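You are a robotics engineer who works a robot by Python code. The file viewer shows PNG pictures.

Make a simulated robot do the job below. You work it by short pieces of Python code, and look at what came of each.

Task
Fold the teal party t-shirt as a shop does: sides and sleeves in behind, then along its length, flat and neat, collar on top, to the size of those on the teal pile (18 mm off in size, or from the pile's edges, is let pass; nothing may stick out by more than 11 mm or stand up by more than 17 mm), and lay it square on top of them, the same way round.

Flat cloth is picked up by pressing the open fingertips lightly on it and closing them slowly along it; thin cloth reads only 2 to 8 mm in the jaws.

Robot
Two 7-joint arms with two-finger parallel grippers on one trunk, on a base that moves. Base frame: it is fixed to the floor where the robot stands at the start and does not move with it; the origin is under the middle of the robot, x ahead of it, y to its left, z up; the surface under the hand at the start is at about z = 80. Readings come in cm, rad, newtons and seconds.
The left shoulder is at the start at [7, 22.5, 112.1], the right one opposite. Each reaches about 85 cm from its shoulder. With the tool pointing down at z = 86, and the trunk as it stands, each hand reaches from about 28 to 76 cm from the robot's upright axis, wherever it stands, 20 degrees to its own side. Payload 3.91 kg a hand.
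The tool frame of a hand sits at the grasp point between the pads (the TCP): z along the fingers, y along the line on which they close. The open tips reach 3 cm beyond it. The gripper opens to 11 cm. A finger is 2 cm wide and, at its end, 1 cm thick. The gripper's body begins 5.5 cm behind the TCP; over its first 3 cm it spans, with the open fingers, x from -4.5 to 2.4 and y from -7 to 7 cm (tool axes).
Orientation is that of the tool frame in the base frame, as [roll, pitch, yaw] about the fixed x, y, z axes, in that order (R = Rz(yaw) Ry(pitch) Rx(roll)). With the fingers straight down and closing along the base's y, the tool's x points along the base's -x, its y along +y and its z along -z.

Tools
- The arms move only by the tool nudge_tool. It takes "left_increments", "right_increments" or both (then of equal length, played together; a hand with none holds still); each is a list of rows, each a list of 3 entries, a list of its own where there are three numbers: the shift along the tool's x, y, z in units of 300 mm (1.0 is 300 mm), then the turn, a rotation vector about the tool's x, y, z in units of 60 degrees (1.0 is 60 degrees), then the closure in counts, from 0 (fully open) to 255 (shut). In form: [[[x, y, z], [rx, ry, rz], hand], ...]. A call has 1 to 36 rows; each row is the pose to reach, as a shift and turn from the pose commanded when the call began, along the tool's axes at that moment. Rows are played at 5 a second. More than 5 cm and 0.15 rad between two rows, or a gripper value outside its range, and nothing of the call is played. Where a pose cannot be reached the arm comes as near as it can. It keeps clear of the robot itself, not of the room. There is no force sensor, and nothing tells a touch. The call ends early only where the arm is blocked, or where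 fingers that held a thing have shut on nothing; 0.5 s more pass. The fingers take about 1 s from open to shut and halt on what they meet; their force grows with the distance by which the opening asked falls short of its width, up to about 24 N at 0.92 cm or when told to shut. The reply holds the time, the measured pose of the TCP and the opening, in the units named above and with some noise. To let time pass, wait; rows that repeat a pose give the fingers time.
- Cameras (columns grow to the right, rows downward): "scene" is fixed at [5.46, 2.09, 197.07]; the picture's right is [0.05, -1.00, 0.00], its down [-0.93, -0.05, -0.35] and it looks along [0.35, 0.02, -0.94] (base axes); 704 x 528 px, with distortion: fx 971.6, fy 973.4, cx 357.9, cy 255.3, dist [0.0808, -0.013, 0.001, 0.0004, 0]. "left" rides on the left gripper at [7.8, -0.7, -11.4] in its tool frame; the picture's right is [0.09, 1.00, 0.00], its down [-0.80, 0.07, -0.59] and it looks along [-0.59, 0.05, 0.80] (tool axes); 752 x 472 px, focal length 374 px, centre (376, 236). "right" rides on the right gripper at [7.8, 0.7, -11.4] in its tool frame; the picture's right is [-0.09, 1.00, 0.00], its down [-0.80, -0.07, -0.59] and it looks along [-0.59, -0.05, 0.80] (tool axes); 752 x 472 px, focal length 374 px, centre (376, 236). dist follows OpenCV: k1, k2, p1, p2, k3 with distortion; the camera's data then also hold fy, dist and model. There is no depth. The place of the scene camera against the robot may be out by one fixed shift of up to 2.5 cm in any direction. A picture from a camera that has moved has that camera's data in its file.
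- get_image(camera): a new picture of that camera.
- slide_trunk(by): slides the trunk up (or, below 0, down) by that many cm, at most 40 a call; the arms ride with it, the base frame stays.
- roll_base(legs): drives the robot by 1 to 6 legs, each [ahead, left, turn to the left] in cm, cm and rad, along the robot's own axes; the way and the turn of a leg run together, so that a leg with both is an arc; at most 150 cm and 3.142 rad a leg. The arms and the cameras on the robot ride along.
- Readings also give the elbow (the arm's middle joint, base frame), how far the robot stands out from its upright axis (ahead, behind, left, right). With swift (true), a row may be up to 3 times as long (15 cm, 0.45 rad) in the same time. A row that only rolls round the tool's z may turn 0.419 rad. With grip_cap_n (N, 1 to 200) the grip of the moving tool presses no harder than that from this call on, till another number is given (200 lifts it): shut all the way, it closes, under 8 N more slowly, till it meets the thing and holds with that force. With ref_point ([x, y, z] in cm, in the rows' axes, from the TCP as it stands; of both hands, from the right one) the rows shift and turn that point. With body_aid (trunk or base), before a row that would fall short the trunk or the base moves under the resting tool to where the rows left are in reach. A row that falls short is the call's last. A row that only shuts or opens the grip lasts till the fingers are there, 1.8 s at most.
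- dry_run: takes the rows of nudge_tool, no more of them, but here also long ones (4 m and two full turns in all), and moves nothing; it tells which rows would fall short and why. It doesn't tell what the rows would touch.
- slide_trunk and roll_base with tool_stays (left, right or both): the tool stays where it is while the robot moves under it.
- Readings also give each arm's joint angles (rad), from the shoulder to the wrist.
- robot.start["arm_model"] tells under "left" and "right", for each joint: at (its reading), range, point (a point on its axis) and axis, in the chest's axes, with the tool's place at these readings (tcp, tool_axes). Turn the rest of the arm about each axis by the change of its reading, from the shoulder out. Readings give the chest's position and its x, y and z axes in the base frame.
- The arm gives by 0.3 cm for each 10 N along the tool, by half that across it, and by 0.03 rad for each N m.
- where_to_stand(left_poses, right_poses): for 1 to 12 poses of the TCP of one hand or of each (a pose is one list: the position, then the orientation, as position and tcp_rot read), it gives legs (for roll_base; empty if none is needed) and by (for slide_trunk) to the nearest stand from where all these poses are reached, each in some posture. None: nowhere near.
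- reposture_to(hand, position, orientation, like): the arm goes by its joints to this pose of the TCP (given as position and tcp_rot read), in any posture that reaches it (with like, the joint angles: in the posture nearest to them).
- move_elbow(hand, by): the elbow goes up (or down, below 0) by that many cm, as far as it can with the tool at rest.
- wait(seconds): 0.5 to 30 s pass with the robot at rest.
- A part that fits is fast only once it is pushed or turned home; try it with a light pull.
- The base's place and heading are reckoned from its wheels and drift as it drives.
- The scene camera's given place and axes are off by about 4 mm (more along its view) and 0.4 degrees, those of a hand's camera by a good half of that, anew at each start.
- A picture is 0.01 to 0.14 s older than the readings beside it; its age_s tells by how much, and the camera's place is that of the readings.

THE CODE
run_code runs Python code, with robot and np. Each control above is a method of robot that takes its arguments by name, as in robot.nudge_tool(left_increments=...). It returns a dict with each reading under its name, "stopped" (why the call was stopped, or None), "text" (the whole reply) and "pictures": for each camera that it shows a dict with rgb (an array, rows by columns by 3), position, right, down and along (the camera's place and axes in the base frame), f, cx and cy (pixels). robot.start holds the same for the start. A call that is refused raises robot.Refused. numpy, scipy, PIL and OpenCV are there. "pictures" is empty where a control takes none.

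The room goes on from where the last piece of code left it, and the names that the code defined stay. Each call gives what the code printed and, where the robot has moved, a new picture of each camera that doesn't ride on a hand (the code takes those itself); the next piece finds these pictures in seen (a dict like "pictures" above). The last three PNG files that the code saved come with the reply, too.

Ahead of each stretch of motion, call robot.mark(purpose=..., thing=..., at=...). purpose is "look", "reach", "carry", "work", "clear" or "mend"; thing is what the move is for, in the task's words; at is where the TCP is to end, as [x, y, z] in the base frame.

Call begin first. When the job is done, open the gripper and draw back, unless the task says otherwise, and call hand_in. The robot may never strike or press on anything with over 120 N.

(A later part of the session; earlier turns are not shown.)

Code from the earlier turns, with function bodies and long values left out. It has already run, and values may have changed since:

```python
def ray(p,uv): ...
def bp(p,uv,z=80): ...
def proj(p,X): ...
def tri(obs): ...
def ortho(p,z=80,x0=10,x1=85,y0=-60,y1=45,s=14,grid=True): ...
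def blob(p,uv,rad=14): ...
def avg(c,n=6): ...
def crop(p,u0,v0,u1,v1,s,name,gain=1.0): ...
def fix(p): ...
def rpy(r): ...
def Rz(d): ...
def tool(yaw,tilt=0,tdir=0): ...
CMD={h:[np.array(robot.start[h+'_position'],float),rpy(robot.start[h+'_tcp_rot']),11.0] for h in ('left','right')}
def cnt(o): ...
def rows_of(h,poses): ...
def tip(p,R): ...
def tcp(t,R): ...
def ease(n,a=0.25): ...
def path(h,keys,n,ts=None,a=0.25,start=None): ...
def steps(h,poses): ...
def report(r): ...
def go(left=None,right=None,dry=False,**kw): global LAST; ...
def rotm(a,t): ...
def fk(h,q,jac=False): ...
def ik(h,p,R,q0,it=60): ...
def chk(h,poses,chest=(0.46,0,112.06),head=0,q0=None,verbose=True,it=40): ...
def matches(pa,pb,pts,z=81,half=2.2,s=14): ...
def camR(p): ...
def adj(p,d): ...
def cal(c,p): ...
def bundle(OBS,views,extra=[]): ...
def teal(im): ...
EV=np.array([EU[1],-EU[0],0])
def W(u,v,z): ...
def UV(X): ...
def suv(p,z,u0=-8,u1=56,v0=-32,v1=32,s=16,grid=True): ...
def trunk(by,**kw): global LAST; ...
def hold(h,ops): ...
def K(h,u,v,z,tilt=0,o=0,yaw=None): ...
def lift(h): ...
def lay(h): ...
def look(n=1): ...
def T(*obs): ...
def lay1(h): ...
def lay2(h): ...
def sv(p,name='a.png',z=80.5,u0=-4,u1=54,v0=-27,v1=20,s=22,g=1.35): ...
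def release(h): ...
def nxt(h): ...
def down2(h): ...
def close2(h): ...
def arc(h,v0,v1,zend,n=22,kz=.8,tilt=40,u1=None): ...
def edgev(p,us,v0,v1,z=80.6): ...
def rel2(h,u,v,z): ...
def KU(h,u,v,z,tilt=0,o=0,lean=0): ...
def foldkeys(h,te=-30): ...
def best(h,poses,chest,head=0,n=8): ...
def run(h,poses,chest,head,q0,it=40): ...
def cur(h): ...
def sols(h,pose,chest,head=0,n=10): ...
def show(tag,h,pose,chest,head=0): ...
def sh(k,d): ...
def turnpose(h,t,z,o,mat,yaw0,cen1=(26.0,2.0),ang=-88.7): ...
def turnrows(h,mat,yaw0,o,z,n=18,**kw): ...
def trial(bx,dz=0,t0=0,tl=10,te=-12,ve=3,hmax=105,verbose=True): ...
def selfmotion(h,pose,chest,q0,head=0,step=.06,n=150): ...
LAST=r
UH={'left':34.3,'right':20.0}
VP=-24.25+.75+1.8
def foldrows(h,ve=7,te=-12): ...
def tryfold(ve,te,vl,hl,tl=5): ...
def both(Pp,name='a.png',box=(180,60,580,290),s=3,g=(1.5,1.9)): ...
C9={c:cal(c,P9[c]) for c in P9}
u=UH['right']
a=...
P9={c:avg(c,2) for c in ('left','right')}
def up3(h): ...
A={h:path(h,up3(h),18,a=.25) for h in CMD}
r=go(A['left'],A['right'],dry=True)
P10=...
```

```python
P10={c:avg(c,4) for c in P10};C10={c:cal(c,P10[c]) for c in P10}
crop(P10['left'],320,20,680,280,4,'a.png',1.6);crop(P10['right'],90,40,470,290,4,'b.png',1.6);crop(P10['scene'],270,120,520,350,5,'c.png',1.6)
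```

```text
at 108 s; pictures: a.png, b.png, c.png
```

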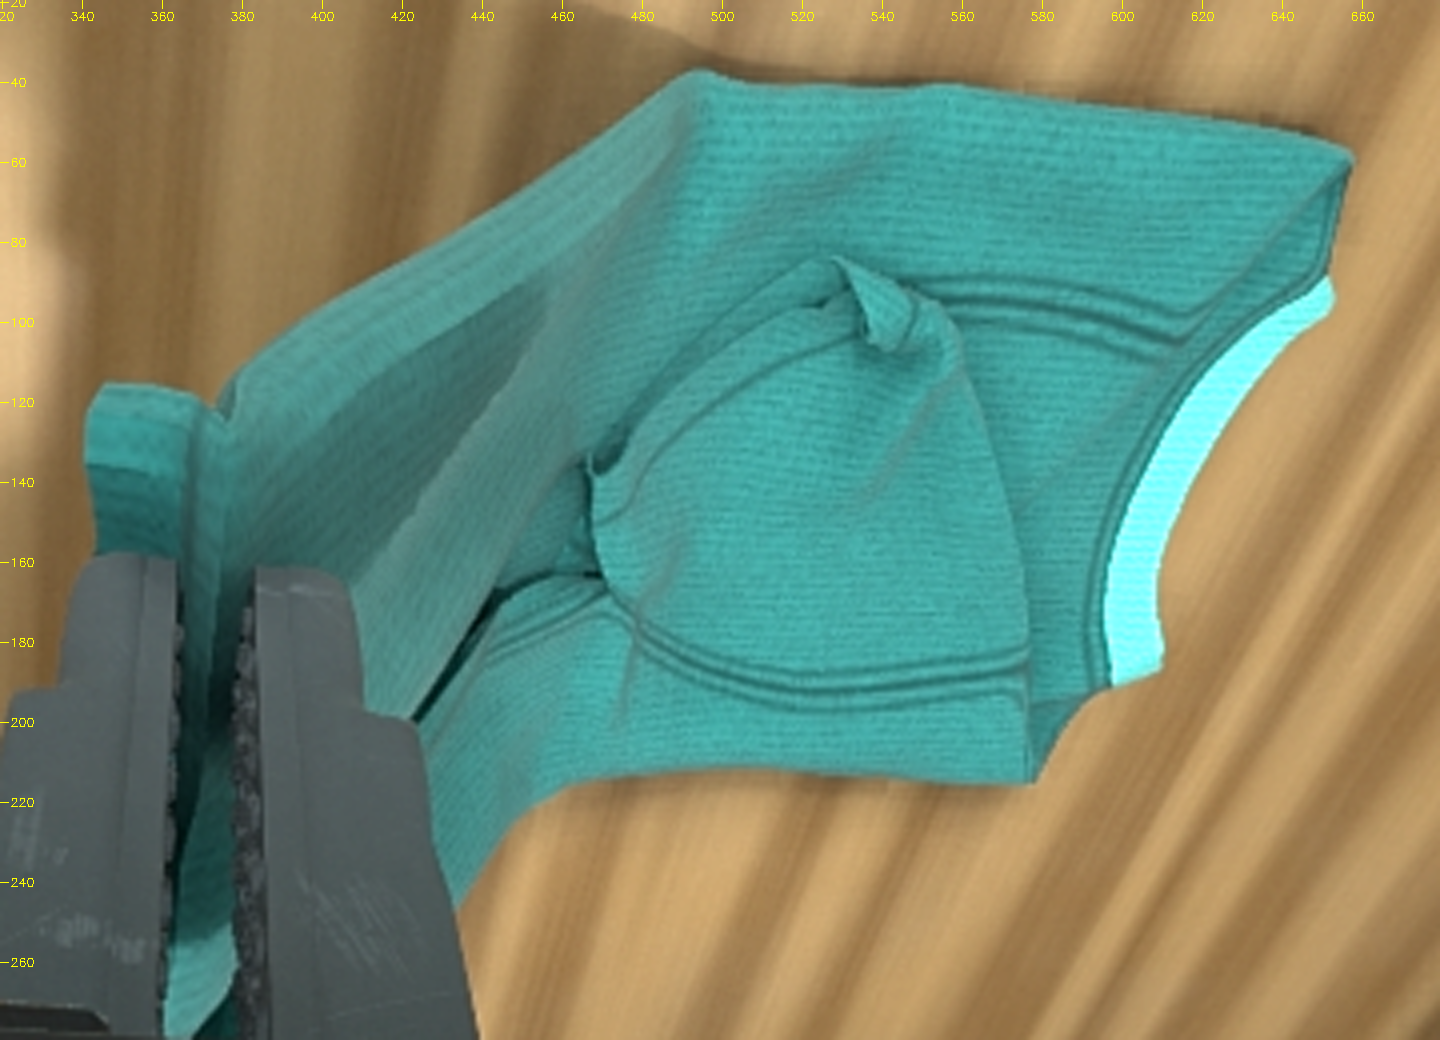

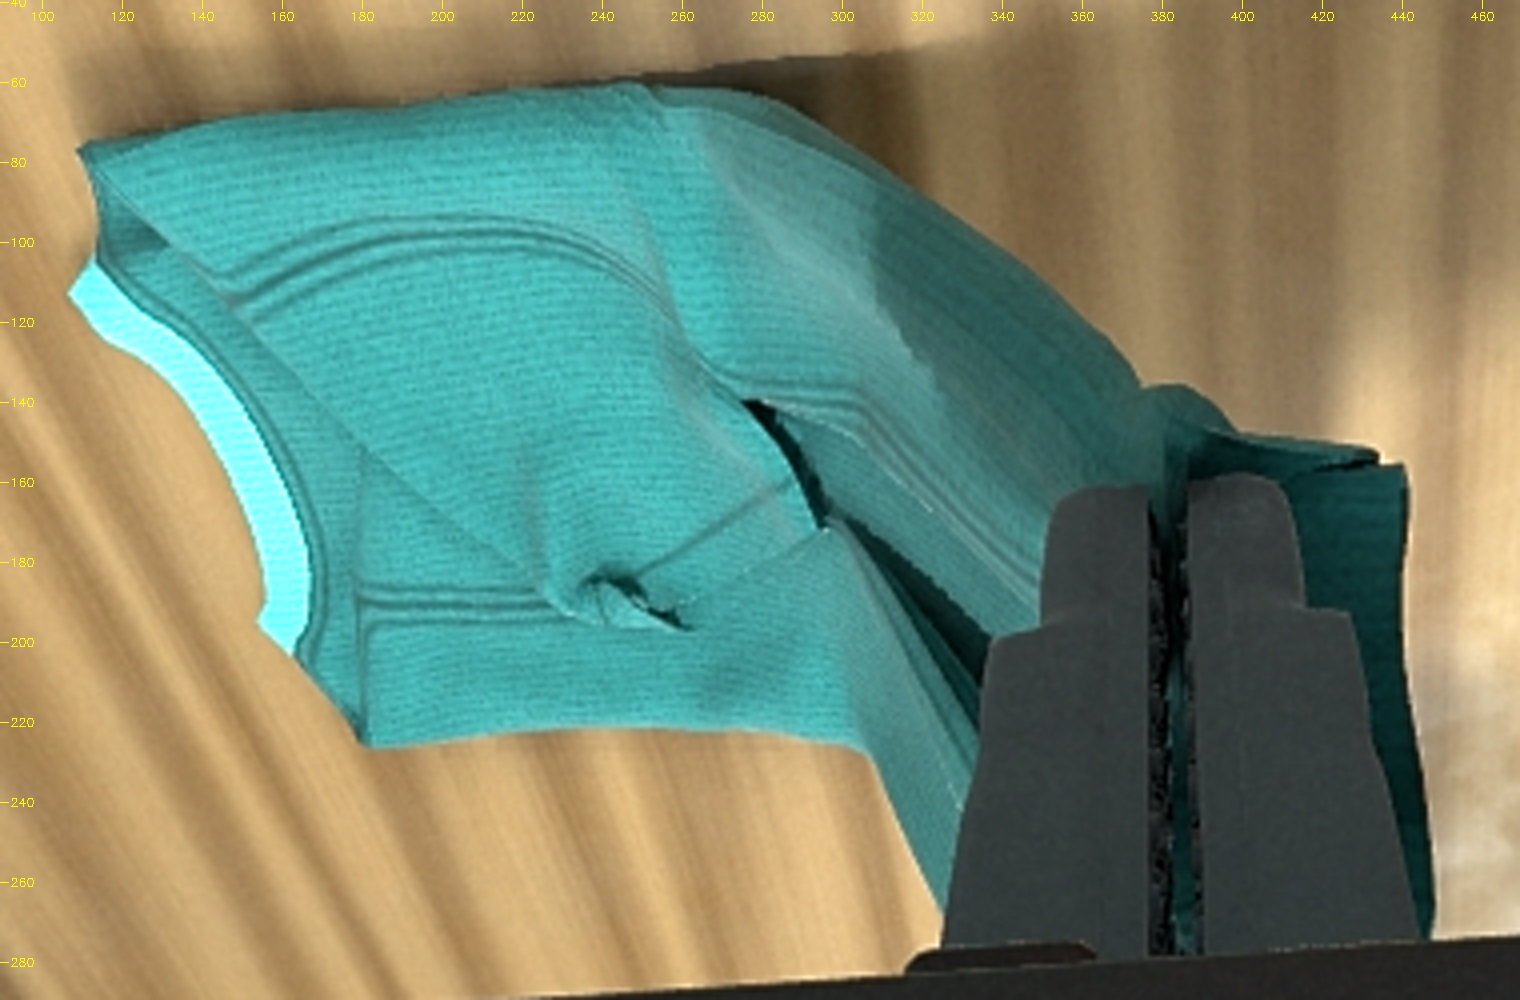

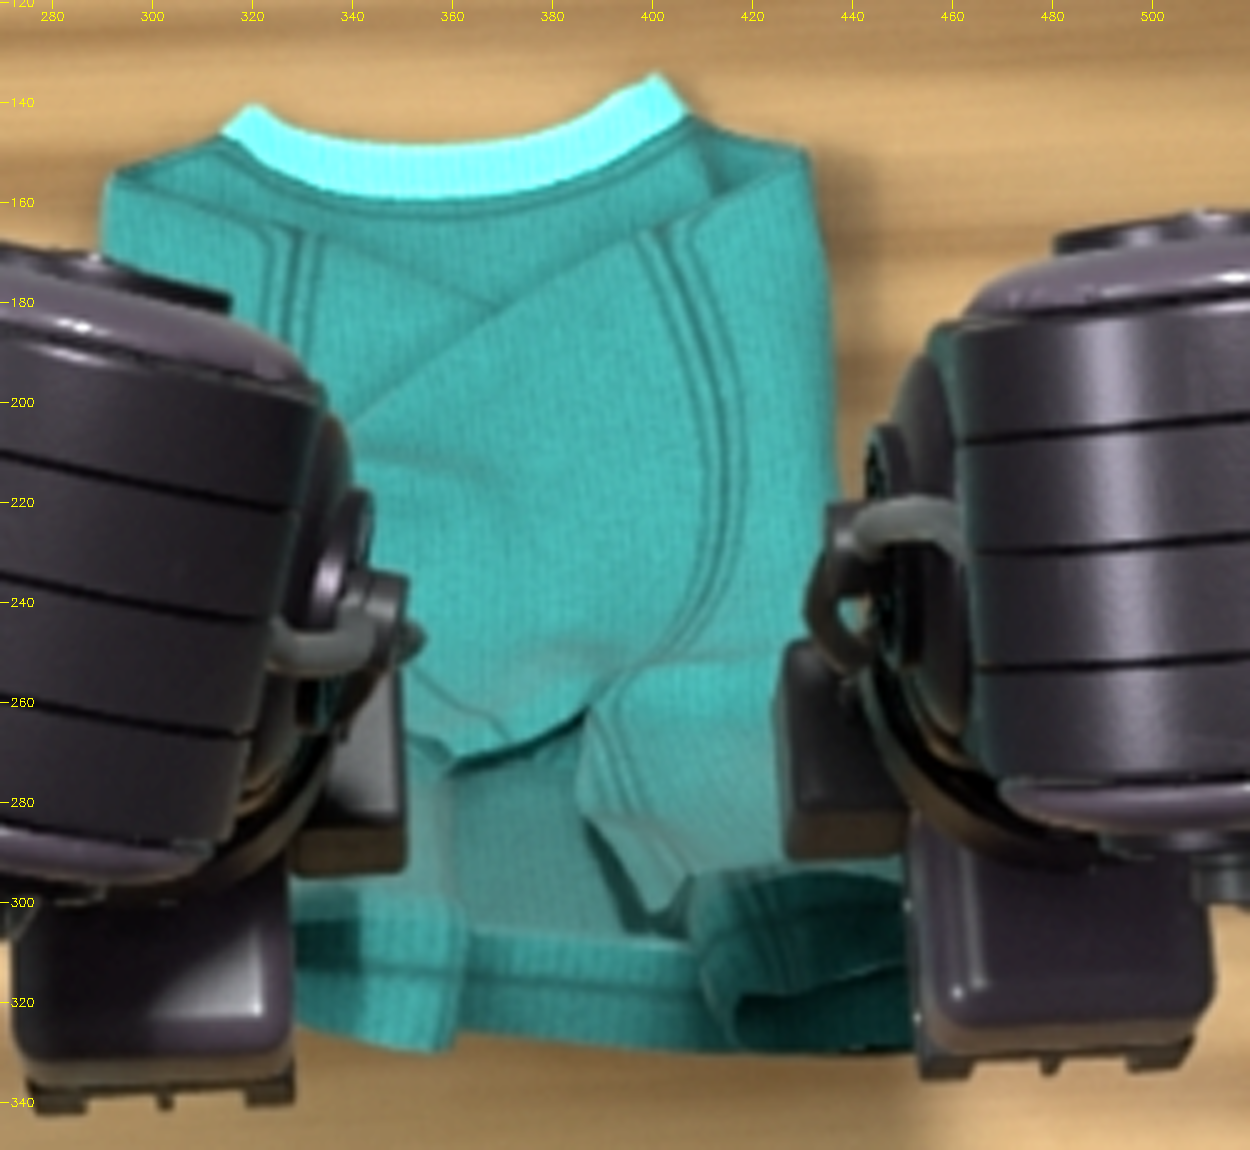

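```python
def roll(legs,**kw):
    global LAST
    b0=np.array(LAST['robot x, y, heading']);r=robot.roll_base(legs=legs,**kw);LAST=r;b1=np.array(r['robot x, y, heading'])
    if not kw:
        Rr=Rz(np.degrees(b1[2]-b0[2]))
        for h in CMD:
            CMD[h][0]=Rr.apply(CMD[h][0]-[b0[0],b0[1],0])+[b1[0],b1[1],0];CMD[h][1]=Rr*CMD[h][1]
    print('base',b0,b1,r['stands out']);report(r);return r
A={h:path(h,[K(h,UH[h],-16.5,98.3,0)],7) for h in CMD}
go(A['left'],A['right'])
roll([[8*float(EV[0]),8*float(EV[1]),0]])
P10=look(2);C10={c:cal(c,P10[c]) for c in P10};sv(C10['scene'],'s.png',u0=8,u1=46,v0=-30,v1=30,s=18)
```

```text
t 109.5 stopped None
left [ 33.75   8.07 101.32] err [-0.22 -0.    0.02] rot err [ 0.24  0.52 -0.03] open 0.48 q [2.032, 0.473, -2.005, 2.248, -1.155, 0.195, 1.824] elbow [32.0, 34.6, 138.8]
right [ 35.31  -7.42 101.34] err [-0.22  0.03  0.04] rot err [ 0.15 -0.36 -0.12] open 0.22 q [2.028, 0.454, -2.011, 2.199, -1.148, 0.19, 1.6] elbow [32.3, -34.0, 138.8]
[]
base [ 0.02 -0.13 -0.  ] [ 7.85  0.76 -0.01] [41.0, 26.0, 42.0, 41.0]
t 111.5 stopped None
left [ 41.77   8.81 101.33] err [-0.07 -0.01  0.03] rot err [0.22 0.11 0.02] open 0.46 q [2.033, 0.475, -2.005, 2.255, -1.155, 0.185, 1.827] elbow [40.0, 35.3, 138.9]
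right [ 43.26  -6.76 101.34] err [-0.07 -0.06  0.04] rot err [ 0.12 -0.08 -0.  ] open 0.22 q [2.028, 0.456, -2.009, 2.197, -1.15, 0.197, 1.597] elbow [40.1, -33.4, 138.8]
at 113 s; pictures: scene, h.png, s.png
```

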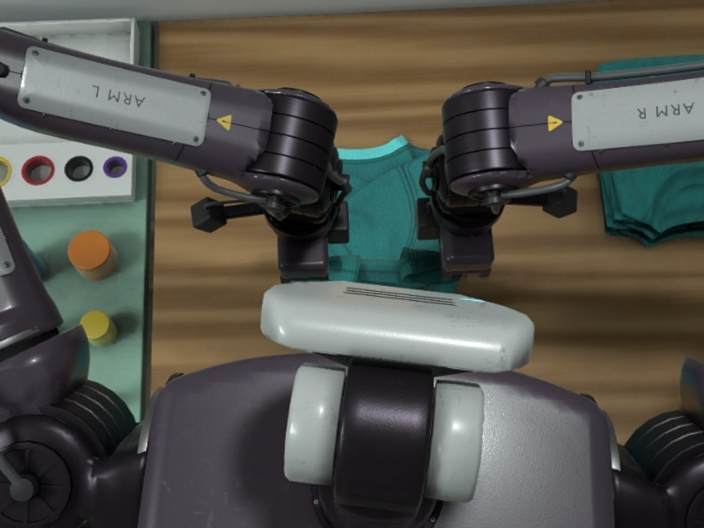

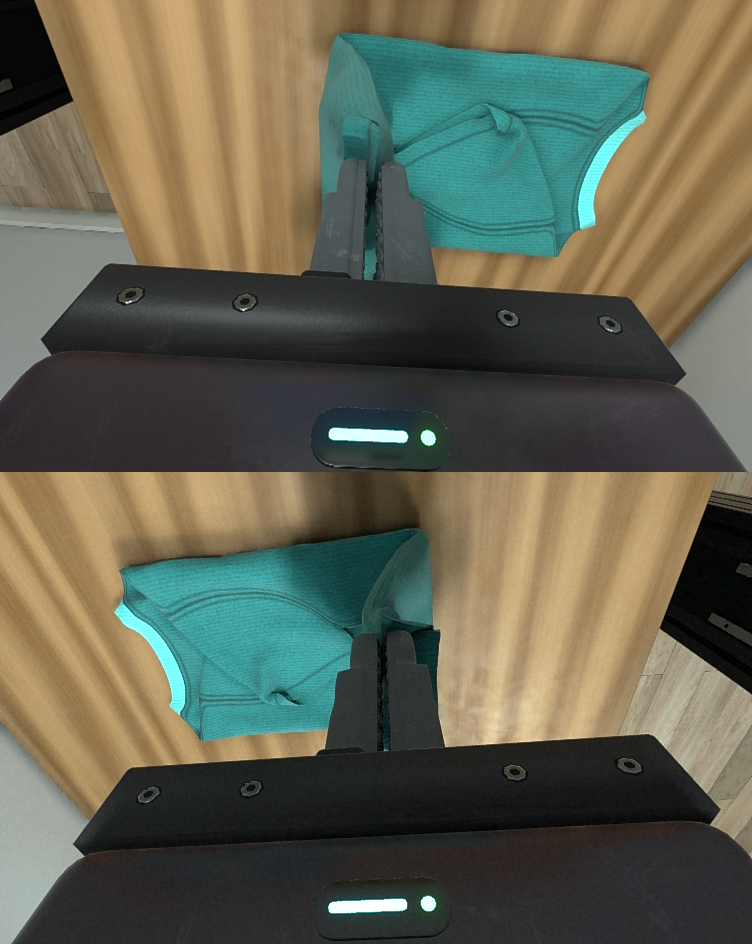

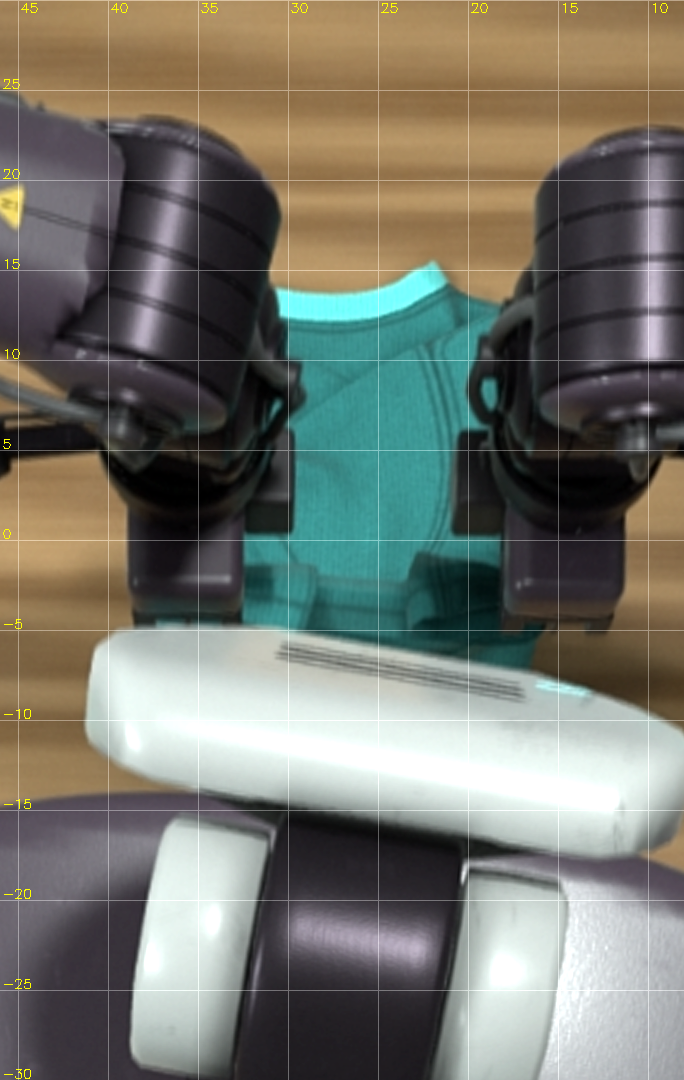

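```python
print('L: shoulder corners',UV(bp(C10['left'],[(649,74),(557,257)],80.7)),'tips',UV(bp(C10['left'],[(644,112),(594,226)],80.9)),'kink',UV(bp(C10['left'],[(336,34)],80.8)))
print('R: shoulder corners',UV(bp(C10['right'],[(120,97),(199,268)],80.7)),'tips',UV(bp(C10['right'],[(114,139),(170,237)],80.9)),'kink',UV(bp(C10['right'],[(424,58)],80.8)))
T((C10['left'],(649,74)),(C10['right'],(199,268)));T((C10['left'],(557,257)),(C10['right'],(120,97)))
T((C10['left'],(644,112)),(C10['right'],(170,237)));T((C10['left'],(594,226)),(C10['right'],(114,139)))
UE={'left':34.6,'right':19.1}
def fin3(h,ve=8.2): u=UE[h];return [K(h,u,-2,96,-5),K(h,u,3.8,90.5,-13),K(h,u,ve-1,85.5,-20),K(h,u,ve,83.2,-24)]
A={h:path(h,fin3(h),16,a=.3) for h in CMD}
r=go(A['left'],A['right'],dry=True)
```

```text
L: shoulder corners [[36.5  13.52]
 [17.25 13.22]] tips [[33.57 14.53]
 [21.77 15.37]] kink [[ 37.23 -11.76]]
R: shoulder corners [[18.36 13.14]
 [37.48 13.72]] tips [[21.77 15.37]
 [32.76 15.  ]] kink [[ 17.7  -12.25]]
uvz [36.65 12.94] 81.65 [array([1.1, 0.2]), array([ 0.7, -0.4])]
uvz [18.11 12.4 ] 81.81 [array([-0.3, -0.1]), array([-0.4,  0.1])]
uvz [33.3  15.45] 80.0 [array([2.4, 0.6]), array([ 1.8, -0.8])]
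uvz [21.77 15.37] 80.89 [array([-0.,  0.]), array([-0.1, -0. ])]
left max step [2.12 0.04]
right max step [2.13 0.04]
right hand would fall short: row 15, 16 (row 15: joint 3 at its end (1 is at the shoulder); short by 0.7 cm and 0.017 rad; another posture of the arm reaches the last pose; with body_aid the robot looks for a place from which the rows are in reach)
at 116 s; pictures: scene
```

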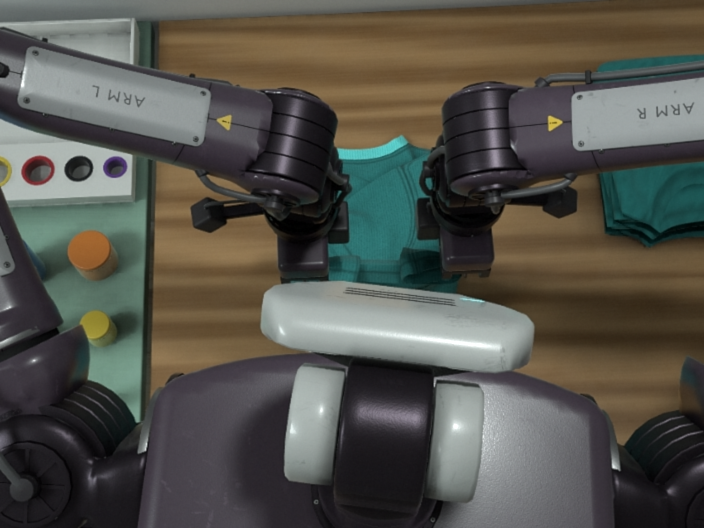

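```python
UE={'left':34.7,'right':19.1}
def fin3(h,ve=8.4): u=UE[h];return [K(h,u,-1.5,96.3,-4),K(h,u,4.7,91.2,-10),K(h,u,ve-.8,86.2,-14),K(h,u,ve,83.0,-16)]
A={h:path(h,fin3(h),16,a=.3) for h in CMD}
r=go(A['left'],A['right'],dry=True)
if 'every row' in r['text']:
    robot.mark(purpose='work',thing='teal party t-shirt: fold along its length',at=A['left'][-1][0].tolist())
    go(A['left'],A['right'])
    P11=look(3);C11={c:cal(c,P11[c]) for c in P11};sv(C11['scene'],'s.png',z=81.5,u0=12,u1=42,v0=-12,v1=20,s=30)
```

```text
left max step [2.18 0.03]
right max step [2.19 0.03]
every row is in reach
t 120.6 stopped None
left [59.44 11.06 85.96] err [-0.09  0.03  0.08] rot err [-0.1  -0.11 -0.21] open 0.41 q [1.569, 0.159, -2.21, 1.08, -1.127, 0.524, 1.051] elbow [44.8, 26.4, 126.2]
right [61.03 -4.55 85.96] err [-0.06 -0.06  0.08] rot err [ 0.17  0.04 -0.12] open 0.22 q [1.524, -0.093, -2.288, 0.803, -1.182, 0.649, 0.841] elbow [44.5, -17.6, 124.7]
[]
at 121 s; pictures: scene, h.png, s.png
```

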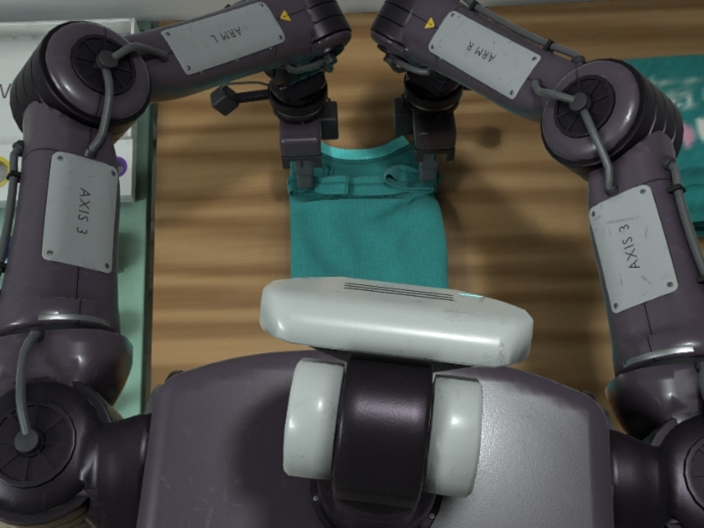

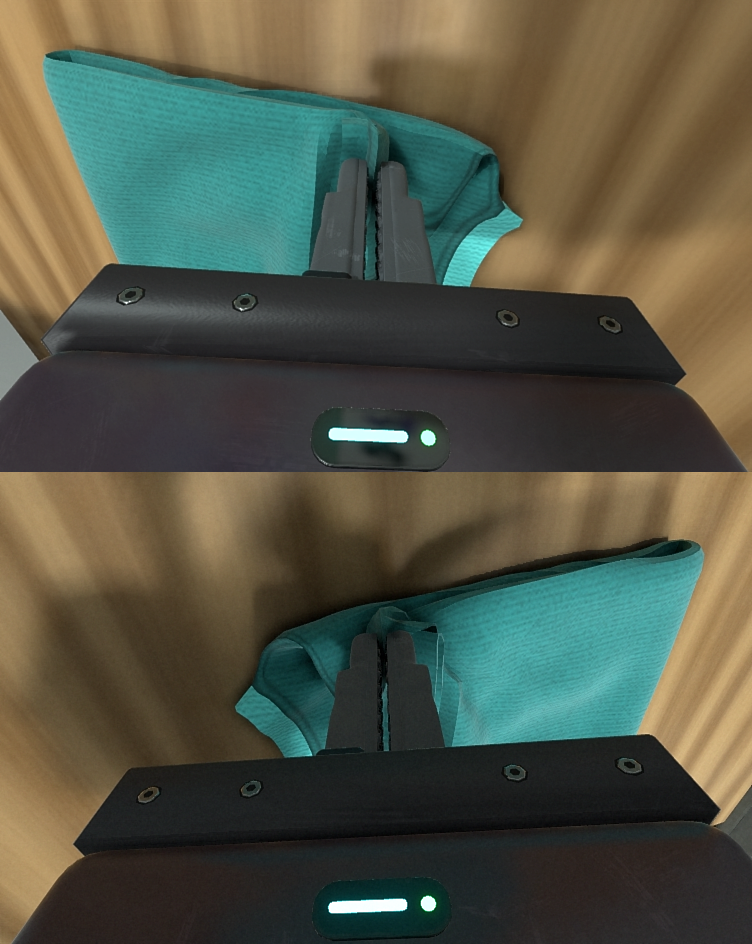

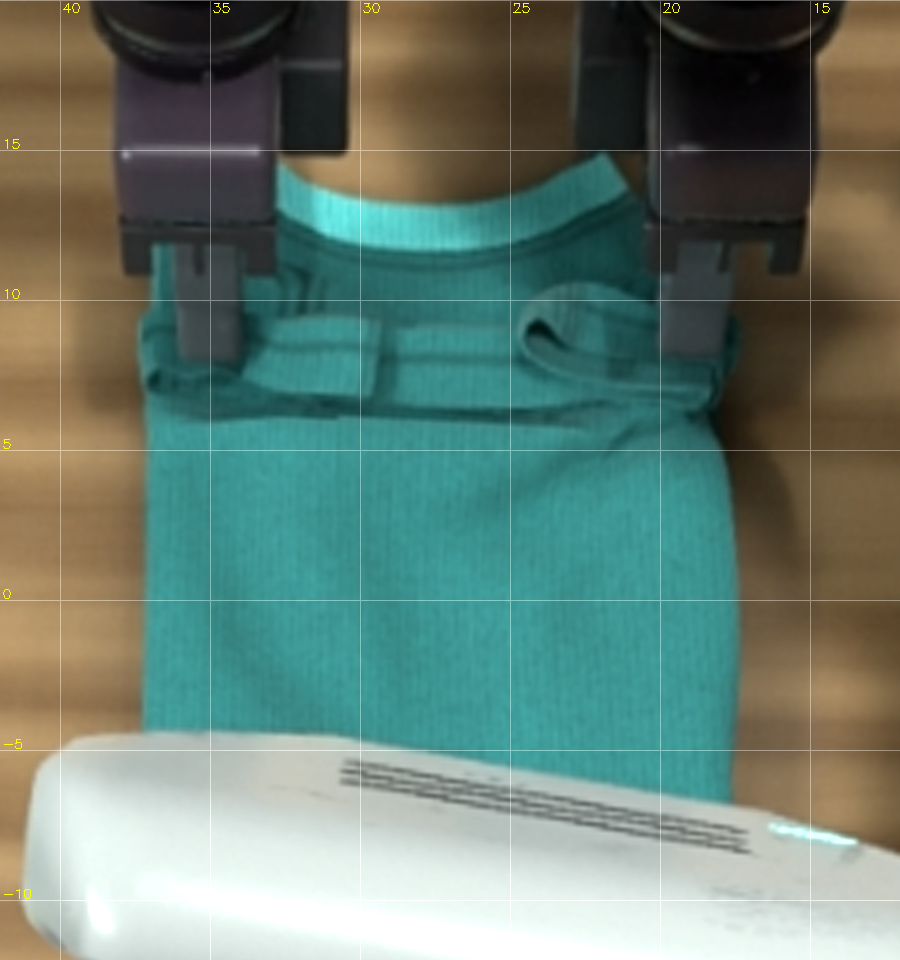

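```python
for z in (80.9,81.3):
    print(z,'L fold',UV(bp(C11['left'],[(44,58),(113,263)],z)),'tip',UV(bp(C11['left'],[(523,221)],80.7)),'R fold',UV(bp(C11['right'],[(702,76),(641,262)],z)),'tip',UV(bp(C11['right'],[(235,234)],80.7)))
crop(P11['left'],20,30,540,290,2.8,'a.png',1.7);crop(P11['right'],210,50,730,290,2.8,'b.png',2.0)
```

```text
80.9 L fold [[ 36.73 -10.63]
 [ 21.96 -12.07]] tip [[33.05 15.28]] R fold [[ 18.3  -10.67]
 [ 32.3  -12.22]] tip [[21.66 15.45]]
81.3 L fold [[ 36.88 -10.08]
 [ 22.47 -11.48]] tip [[33.05 15.28]] R fold [[ 18.13 -10.11]
 [ 31.78 -11.62]] tip [[21.66 15.45]]
at 121 s; pictures: a.png, b.png
```

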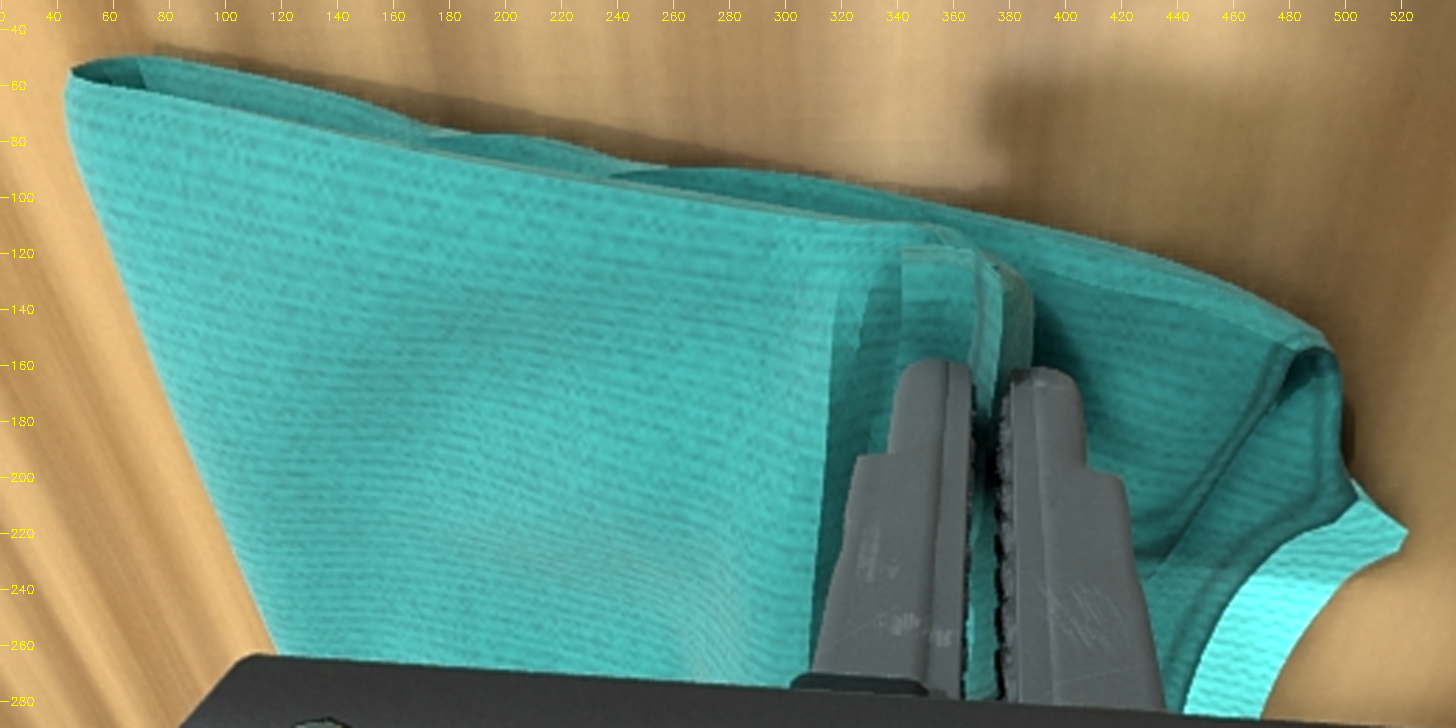

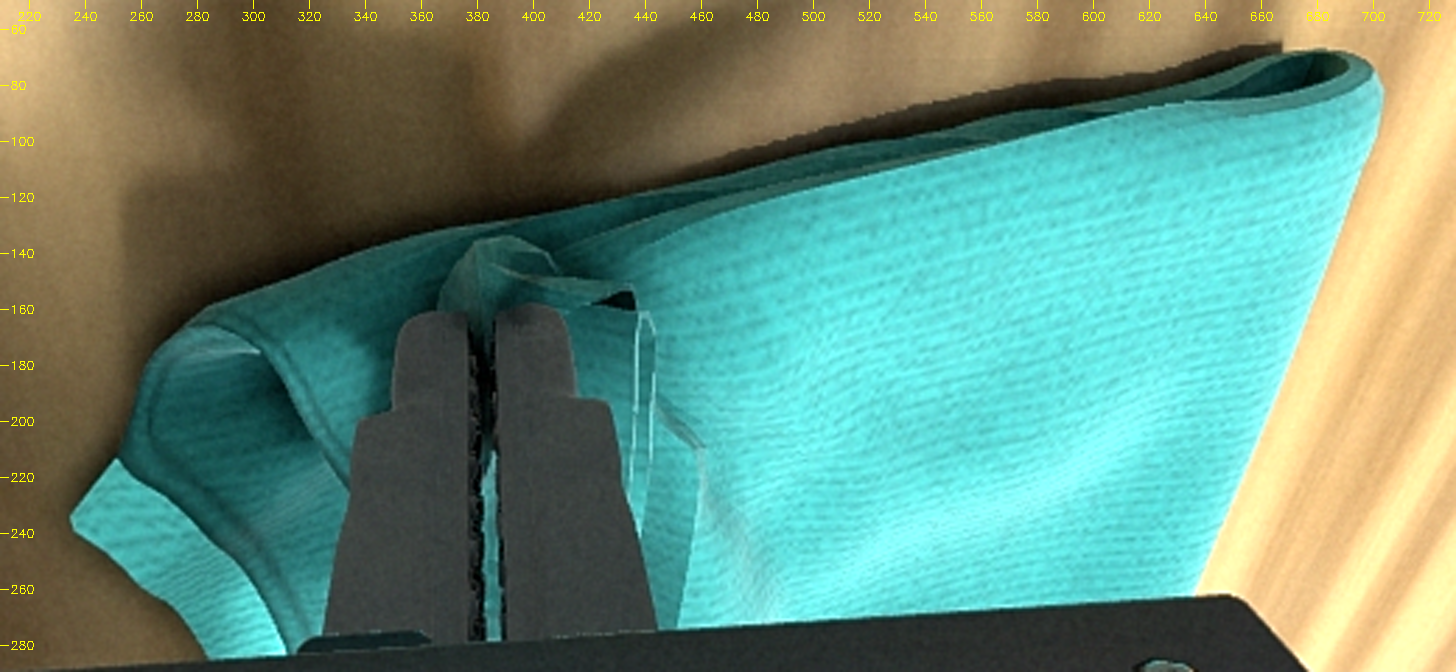

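```python
A={}
for h in CMD:
    u=UE[h];a=path(h,[K(h,u,9.7,82.9,-16)],3)
    a+=[K(h,u,9.6,82.95,-15,1.5),K(h,u,9.4,83.05,-12,3),K(h,u,9.2,83.15,-9,4.5),K(h,u,9.0,83.2,-6,6),K(h,u,8.9,83.2,-3,7),K(h,u,8.8,83.2,0,7)];A[h]=a
r=go(A['left'],A['right'],dry=True)
if 'every row' in r['text']:
    go(A['left'],A['right'])
    P11=look(3);C11={c:cal(c,P11[c]) for c in P11};sv(C11['scene'],'s.png',z=81.5,u0=12,u1=42,v0=-12,v1=20,s=30)
```

```text
left max step [0.55 0.05]
right max step [0.55 0.05]
every row is in reach
t 123.9 stopped None
left [59.01 11.05 86.19] err [-0.1   0.06 -0.01] rot err [ 0.12 -0.01 -0.04] open 6.98 q [1.545, 0.353, -2.033, 1.407, -1.101, 0.044, 1.173] elbow [43.7, 31.9, 125.7]
right [60.61 -4.54 86.31] err [-0.05 -0.01  0.11] rot err [ 0.24 -0.07  0.06] open 6.98 q [1.59, 0.155, -2.133, 1.269, -1.031, 0.171, 1.054] elbow [44.8, -24.8, 126.9]
[]
at 124 s; pictures: scene, h.png, s.png
```

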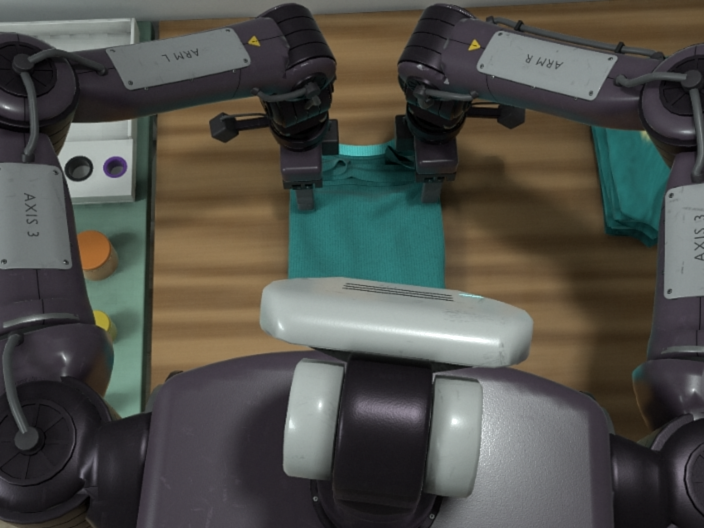

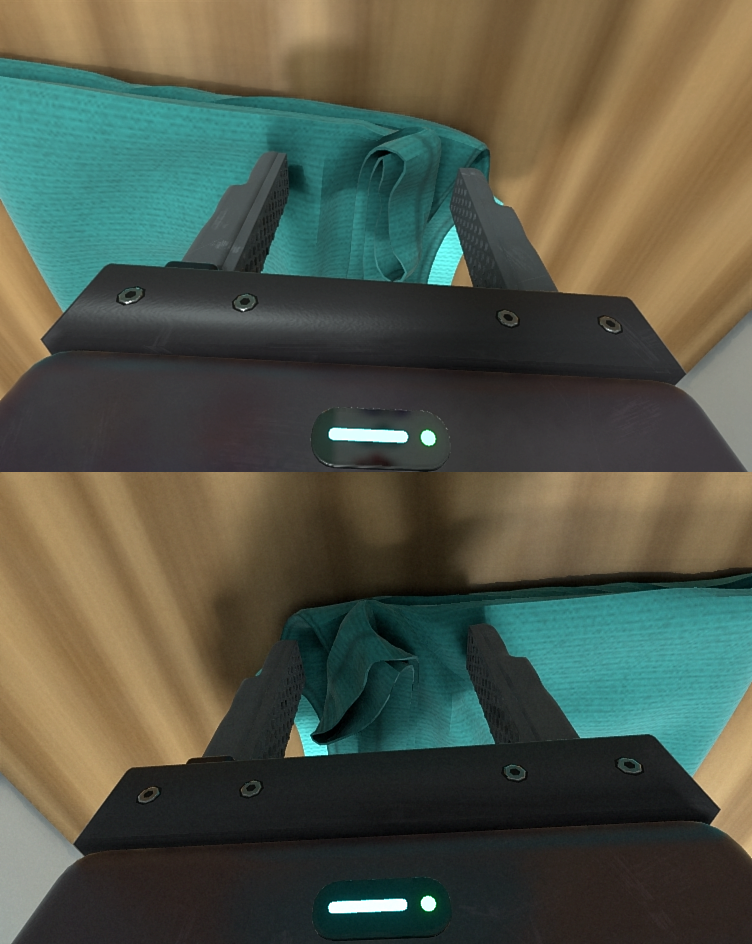

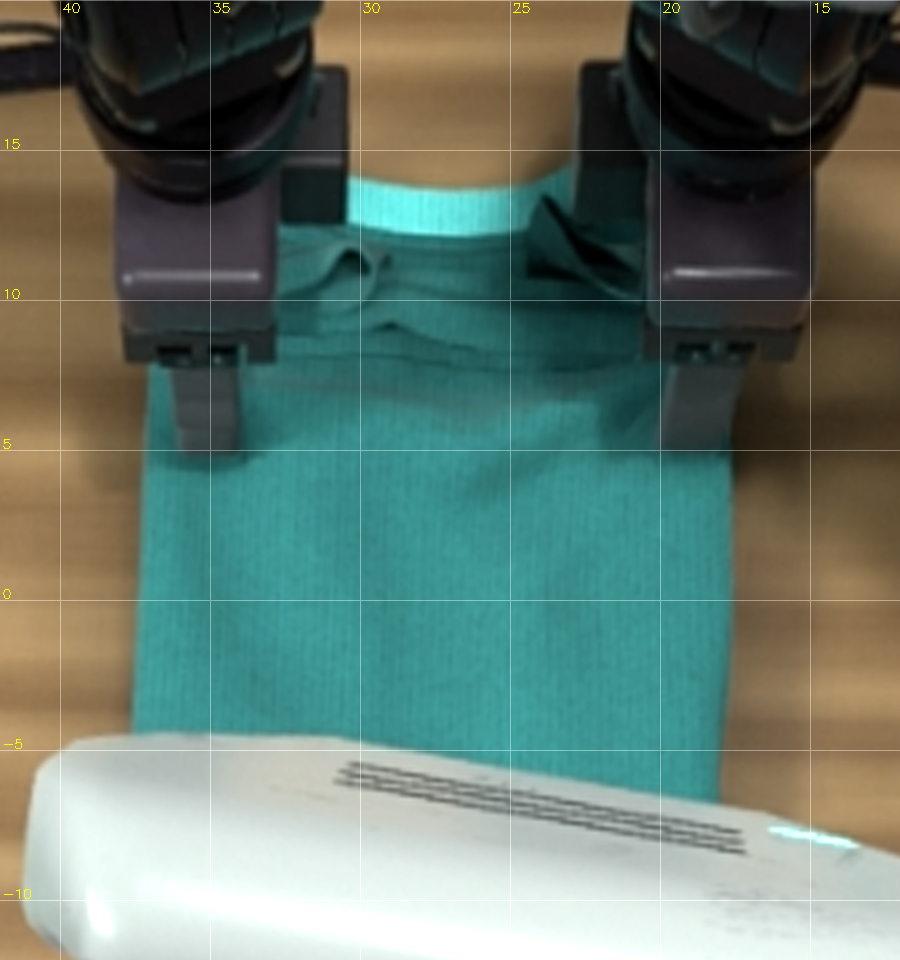

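```python
P11={c:avg(c,5) for c in P11};C11={c:cal(c,P11[c]) for c in P11}
crop(P11['left'],270,90,520,295,5,'a.png',1.8);crop(P11['right'],250,100,500,290,5,'b.png',2.8);crop(P11['scene'],280,130,460,230,7,'c.png',1.8)
```

```text
at 124 s; pictures: a.png, b.png, c.png
```

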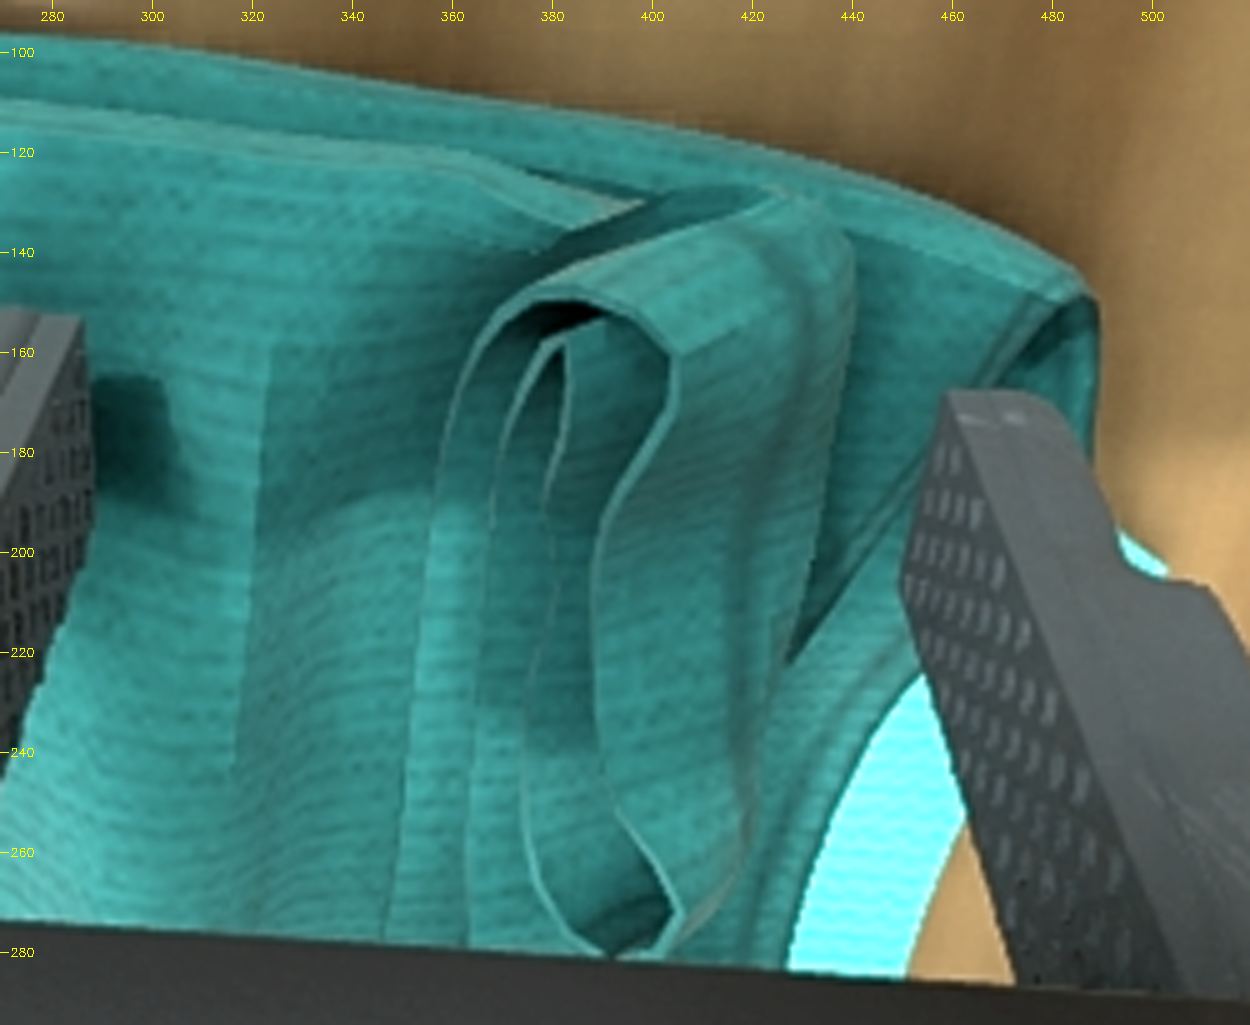

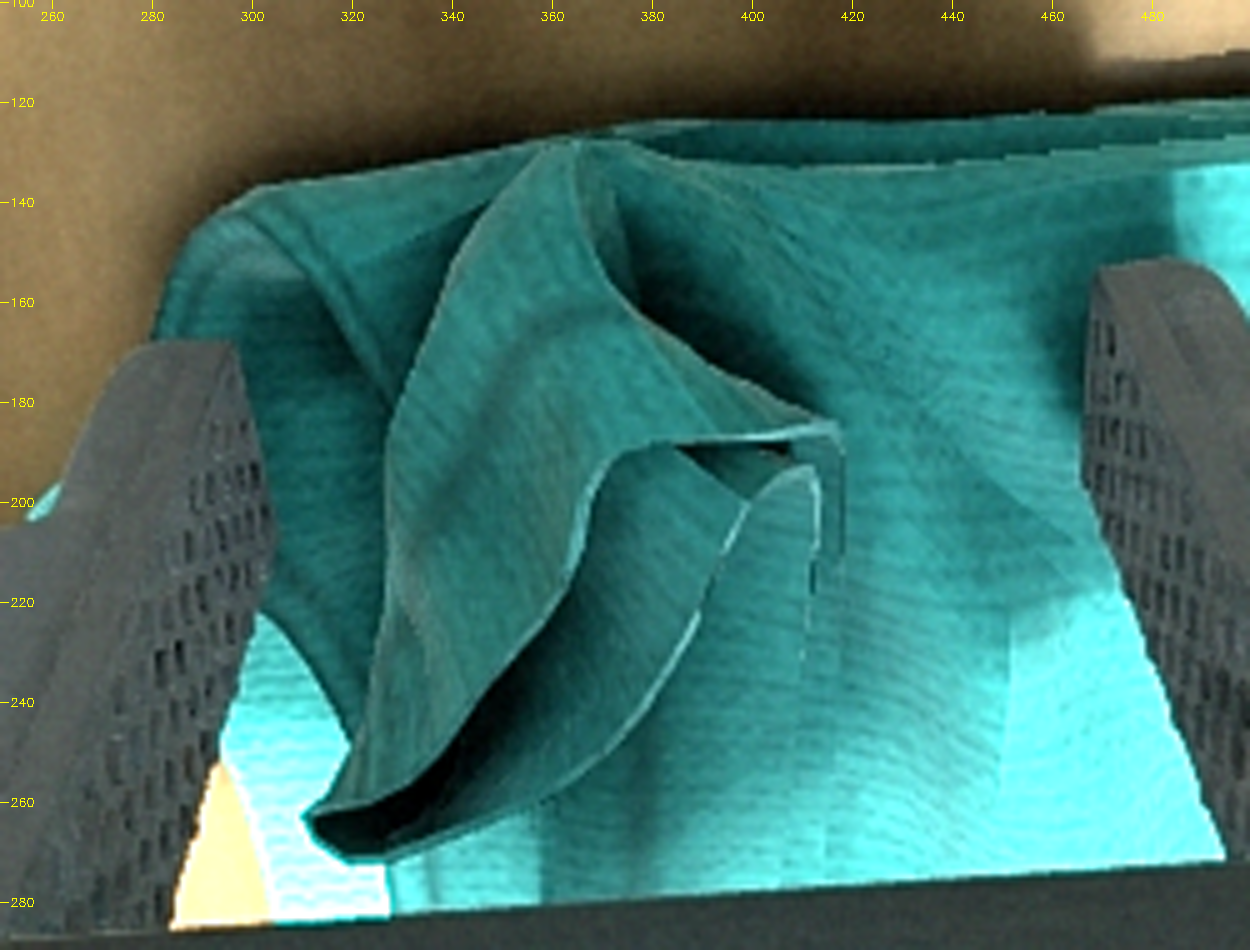

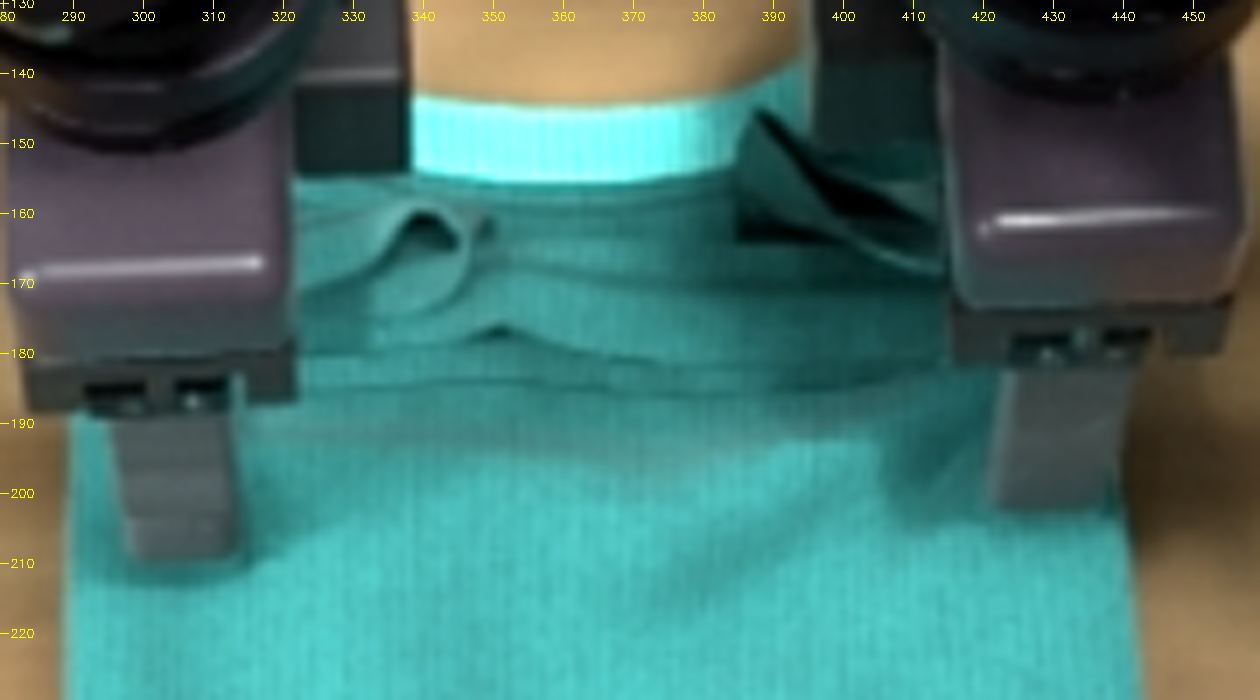

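```python
def KN(h,u,v,z,tilt,o):
    """key by the inner tip corner of the finger nearer the robot"""
    t=np.radians(tilt);return K(h,u,v+o/2*np.cos(t),z+o/2*np.sin(t),tilt,o)
A={}
for h in CMD:
    u=UE[h]-(0.0 if h=='left' else -0.1)
    a=path(h,[KN(h,u,5.8,83.35,28,7)],5,a=.3)
    a+=path(h,[KN(h,u,8.5,83.35,30,7),KN(h,u,10.5,83.5,30,7),KN(h,u,12.5,83.2,30,7),KN(h,u,14.5,82.9,30,7),KN(h,u,15.6,83.0,30,7)],12,start=a[-1],a=.15)
    a+=path(h,[KN(h,u,15,87.5,22,6)],4,start=a[-1],a=.3);A[h]=a
r=go(A['left'],A['right'],dry=True)
if 'every row' in r['text']:
    robot.mark(purpose='work',thing='teal party t-shirt: stroke the hem flat',at=A['left'][16][0].tolist())
    go(A['left'],A['right'])
    P12=look(3);C12={c:cal(c,P12[c]) for c in P12};sv(C12['scene'],'s.png',z=81.5,u0=12,u1=42,v0=-12,v1=20,s=30)
```

```text
left max step [1.36 0.13]
right max step [1.36 0.13]
every row is in reach
t 129.2 stopped None
left [66.83 11.83 91.49] err [-0.1   0.06  0.08] rot err [-0.1  -0.1  -0.04] open 5.88 q [1.644, 0.4, -2.04, 1.487, -0.99, -0.26, 1.183] elbow [43.3, 33.2, 128.5]
right [68.38 -3.7  91.57] err [-0.09 -0.05  0.16] rot err [ 0.32 -0.29 -0.  ] open 5.88 q [1.682, 0.209, -2.126, 1.361, -0.88, -0.133, 1.082] elbow [44.5, -26.4, 129.6]
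[]
at 129 s; pictures: scene, h.png, s.png
```

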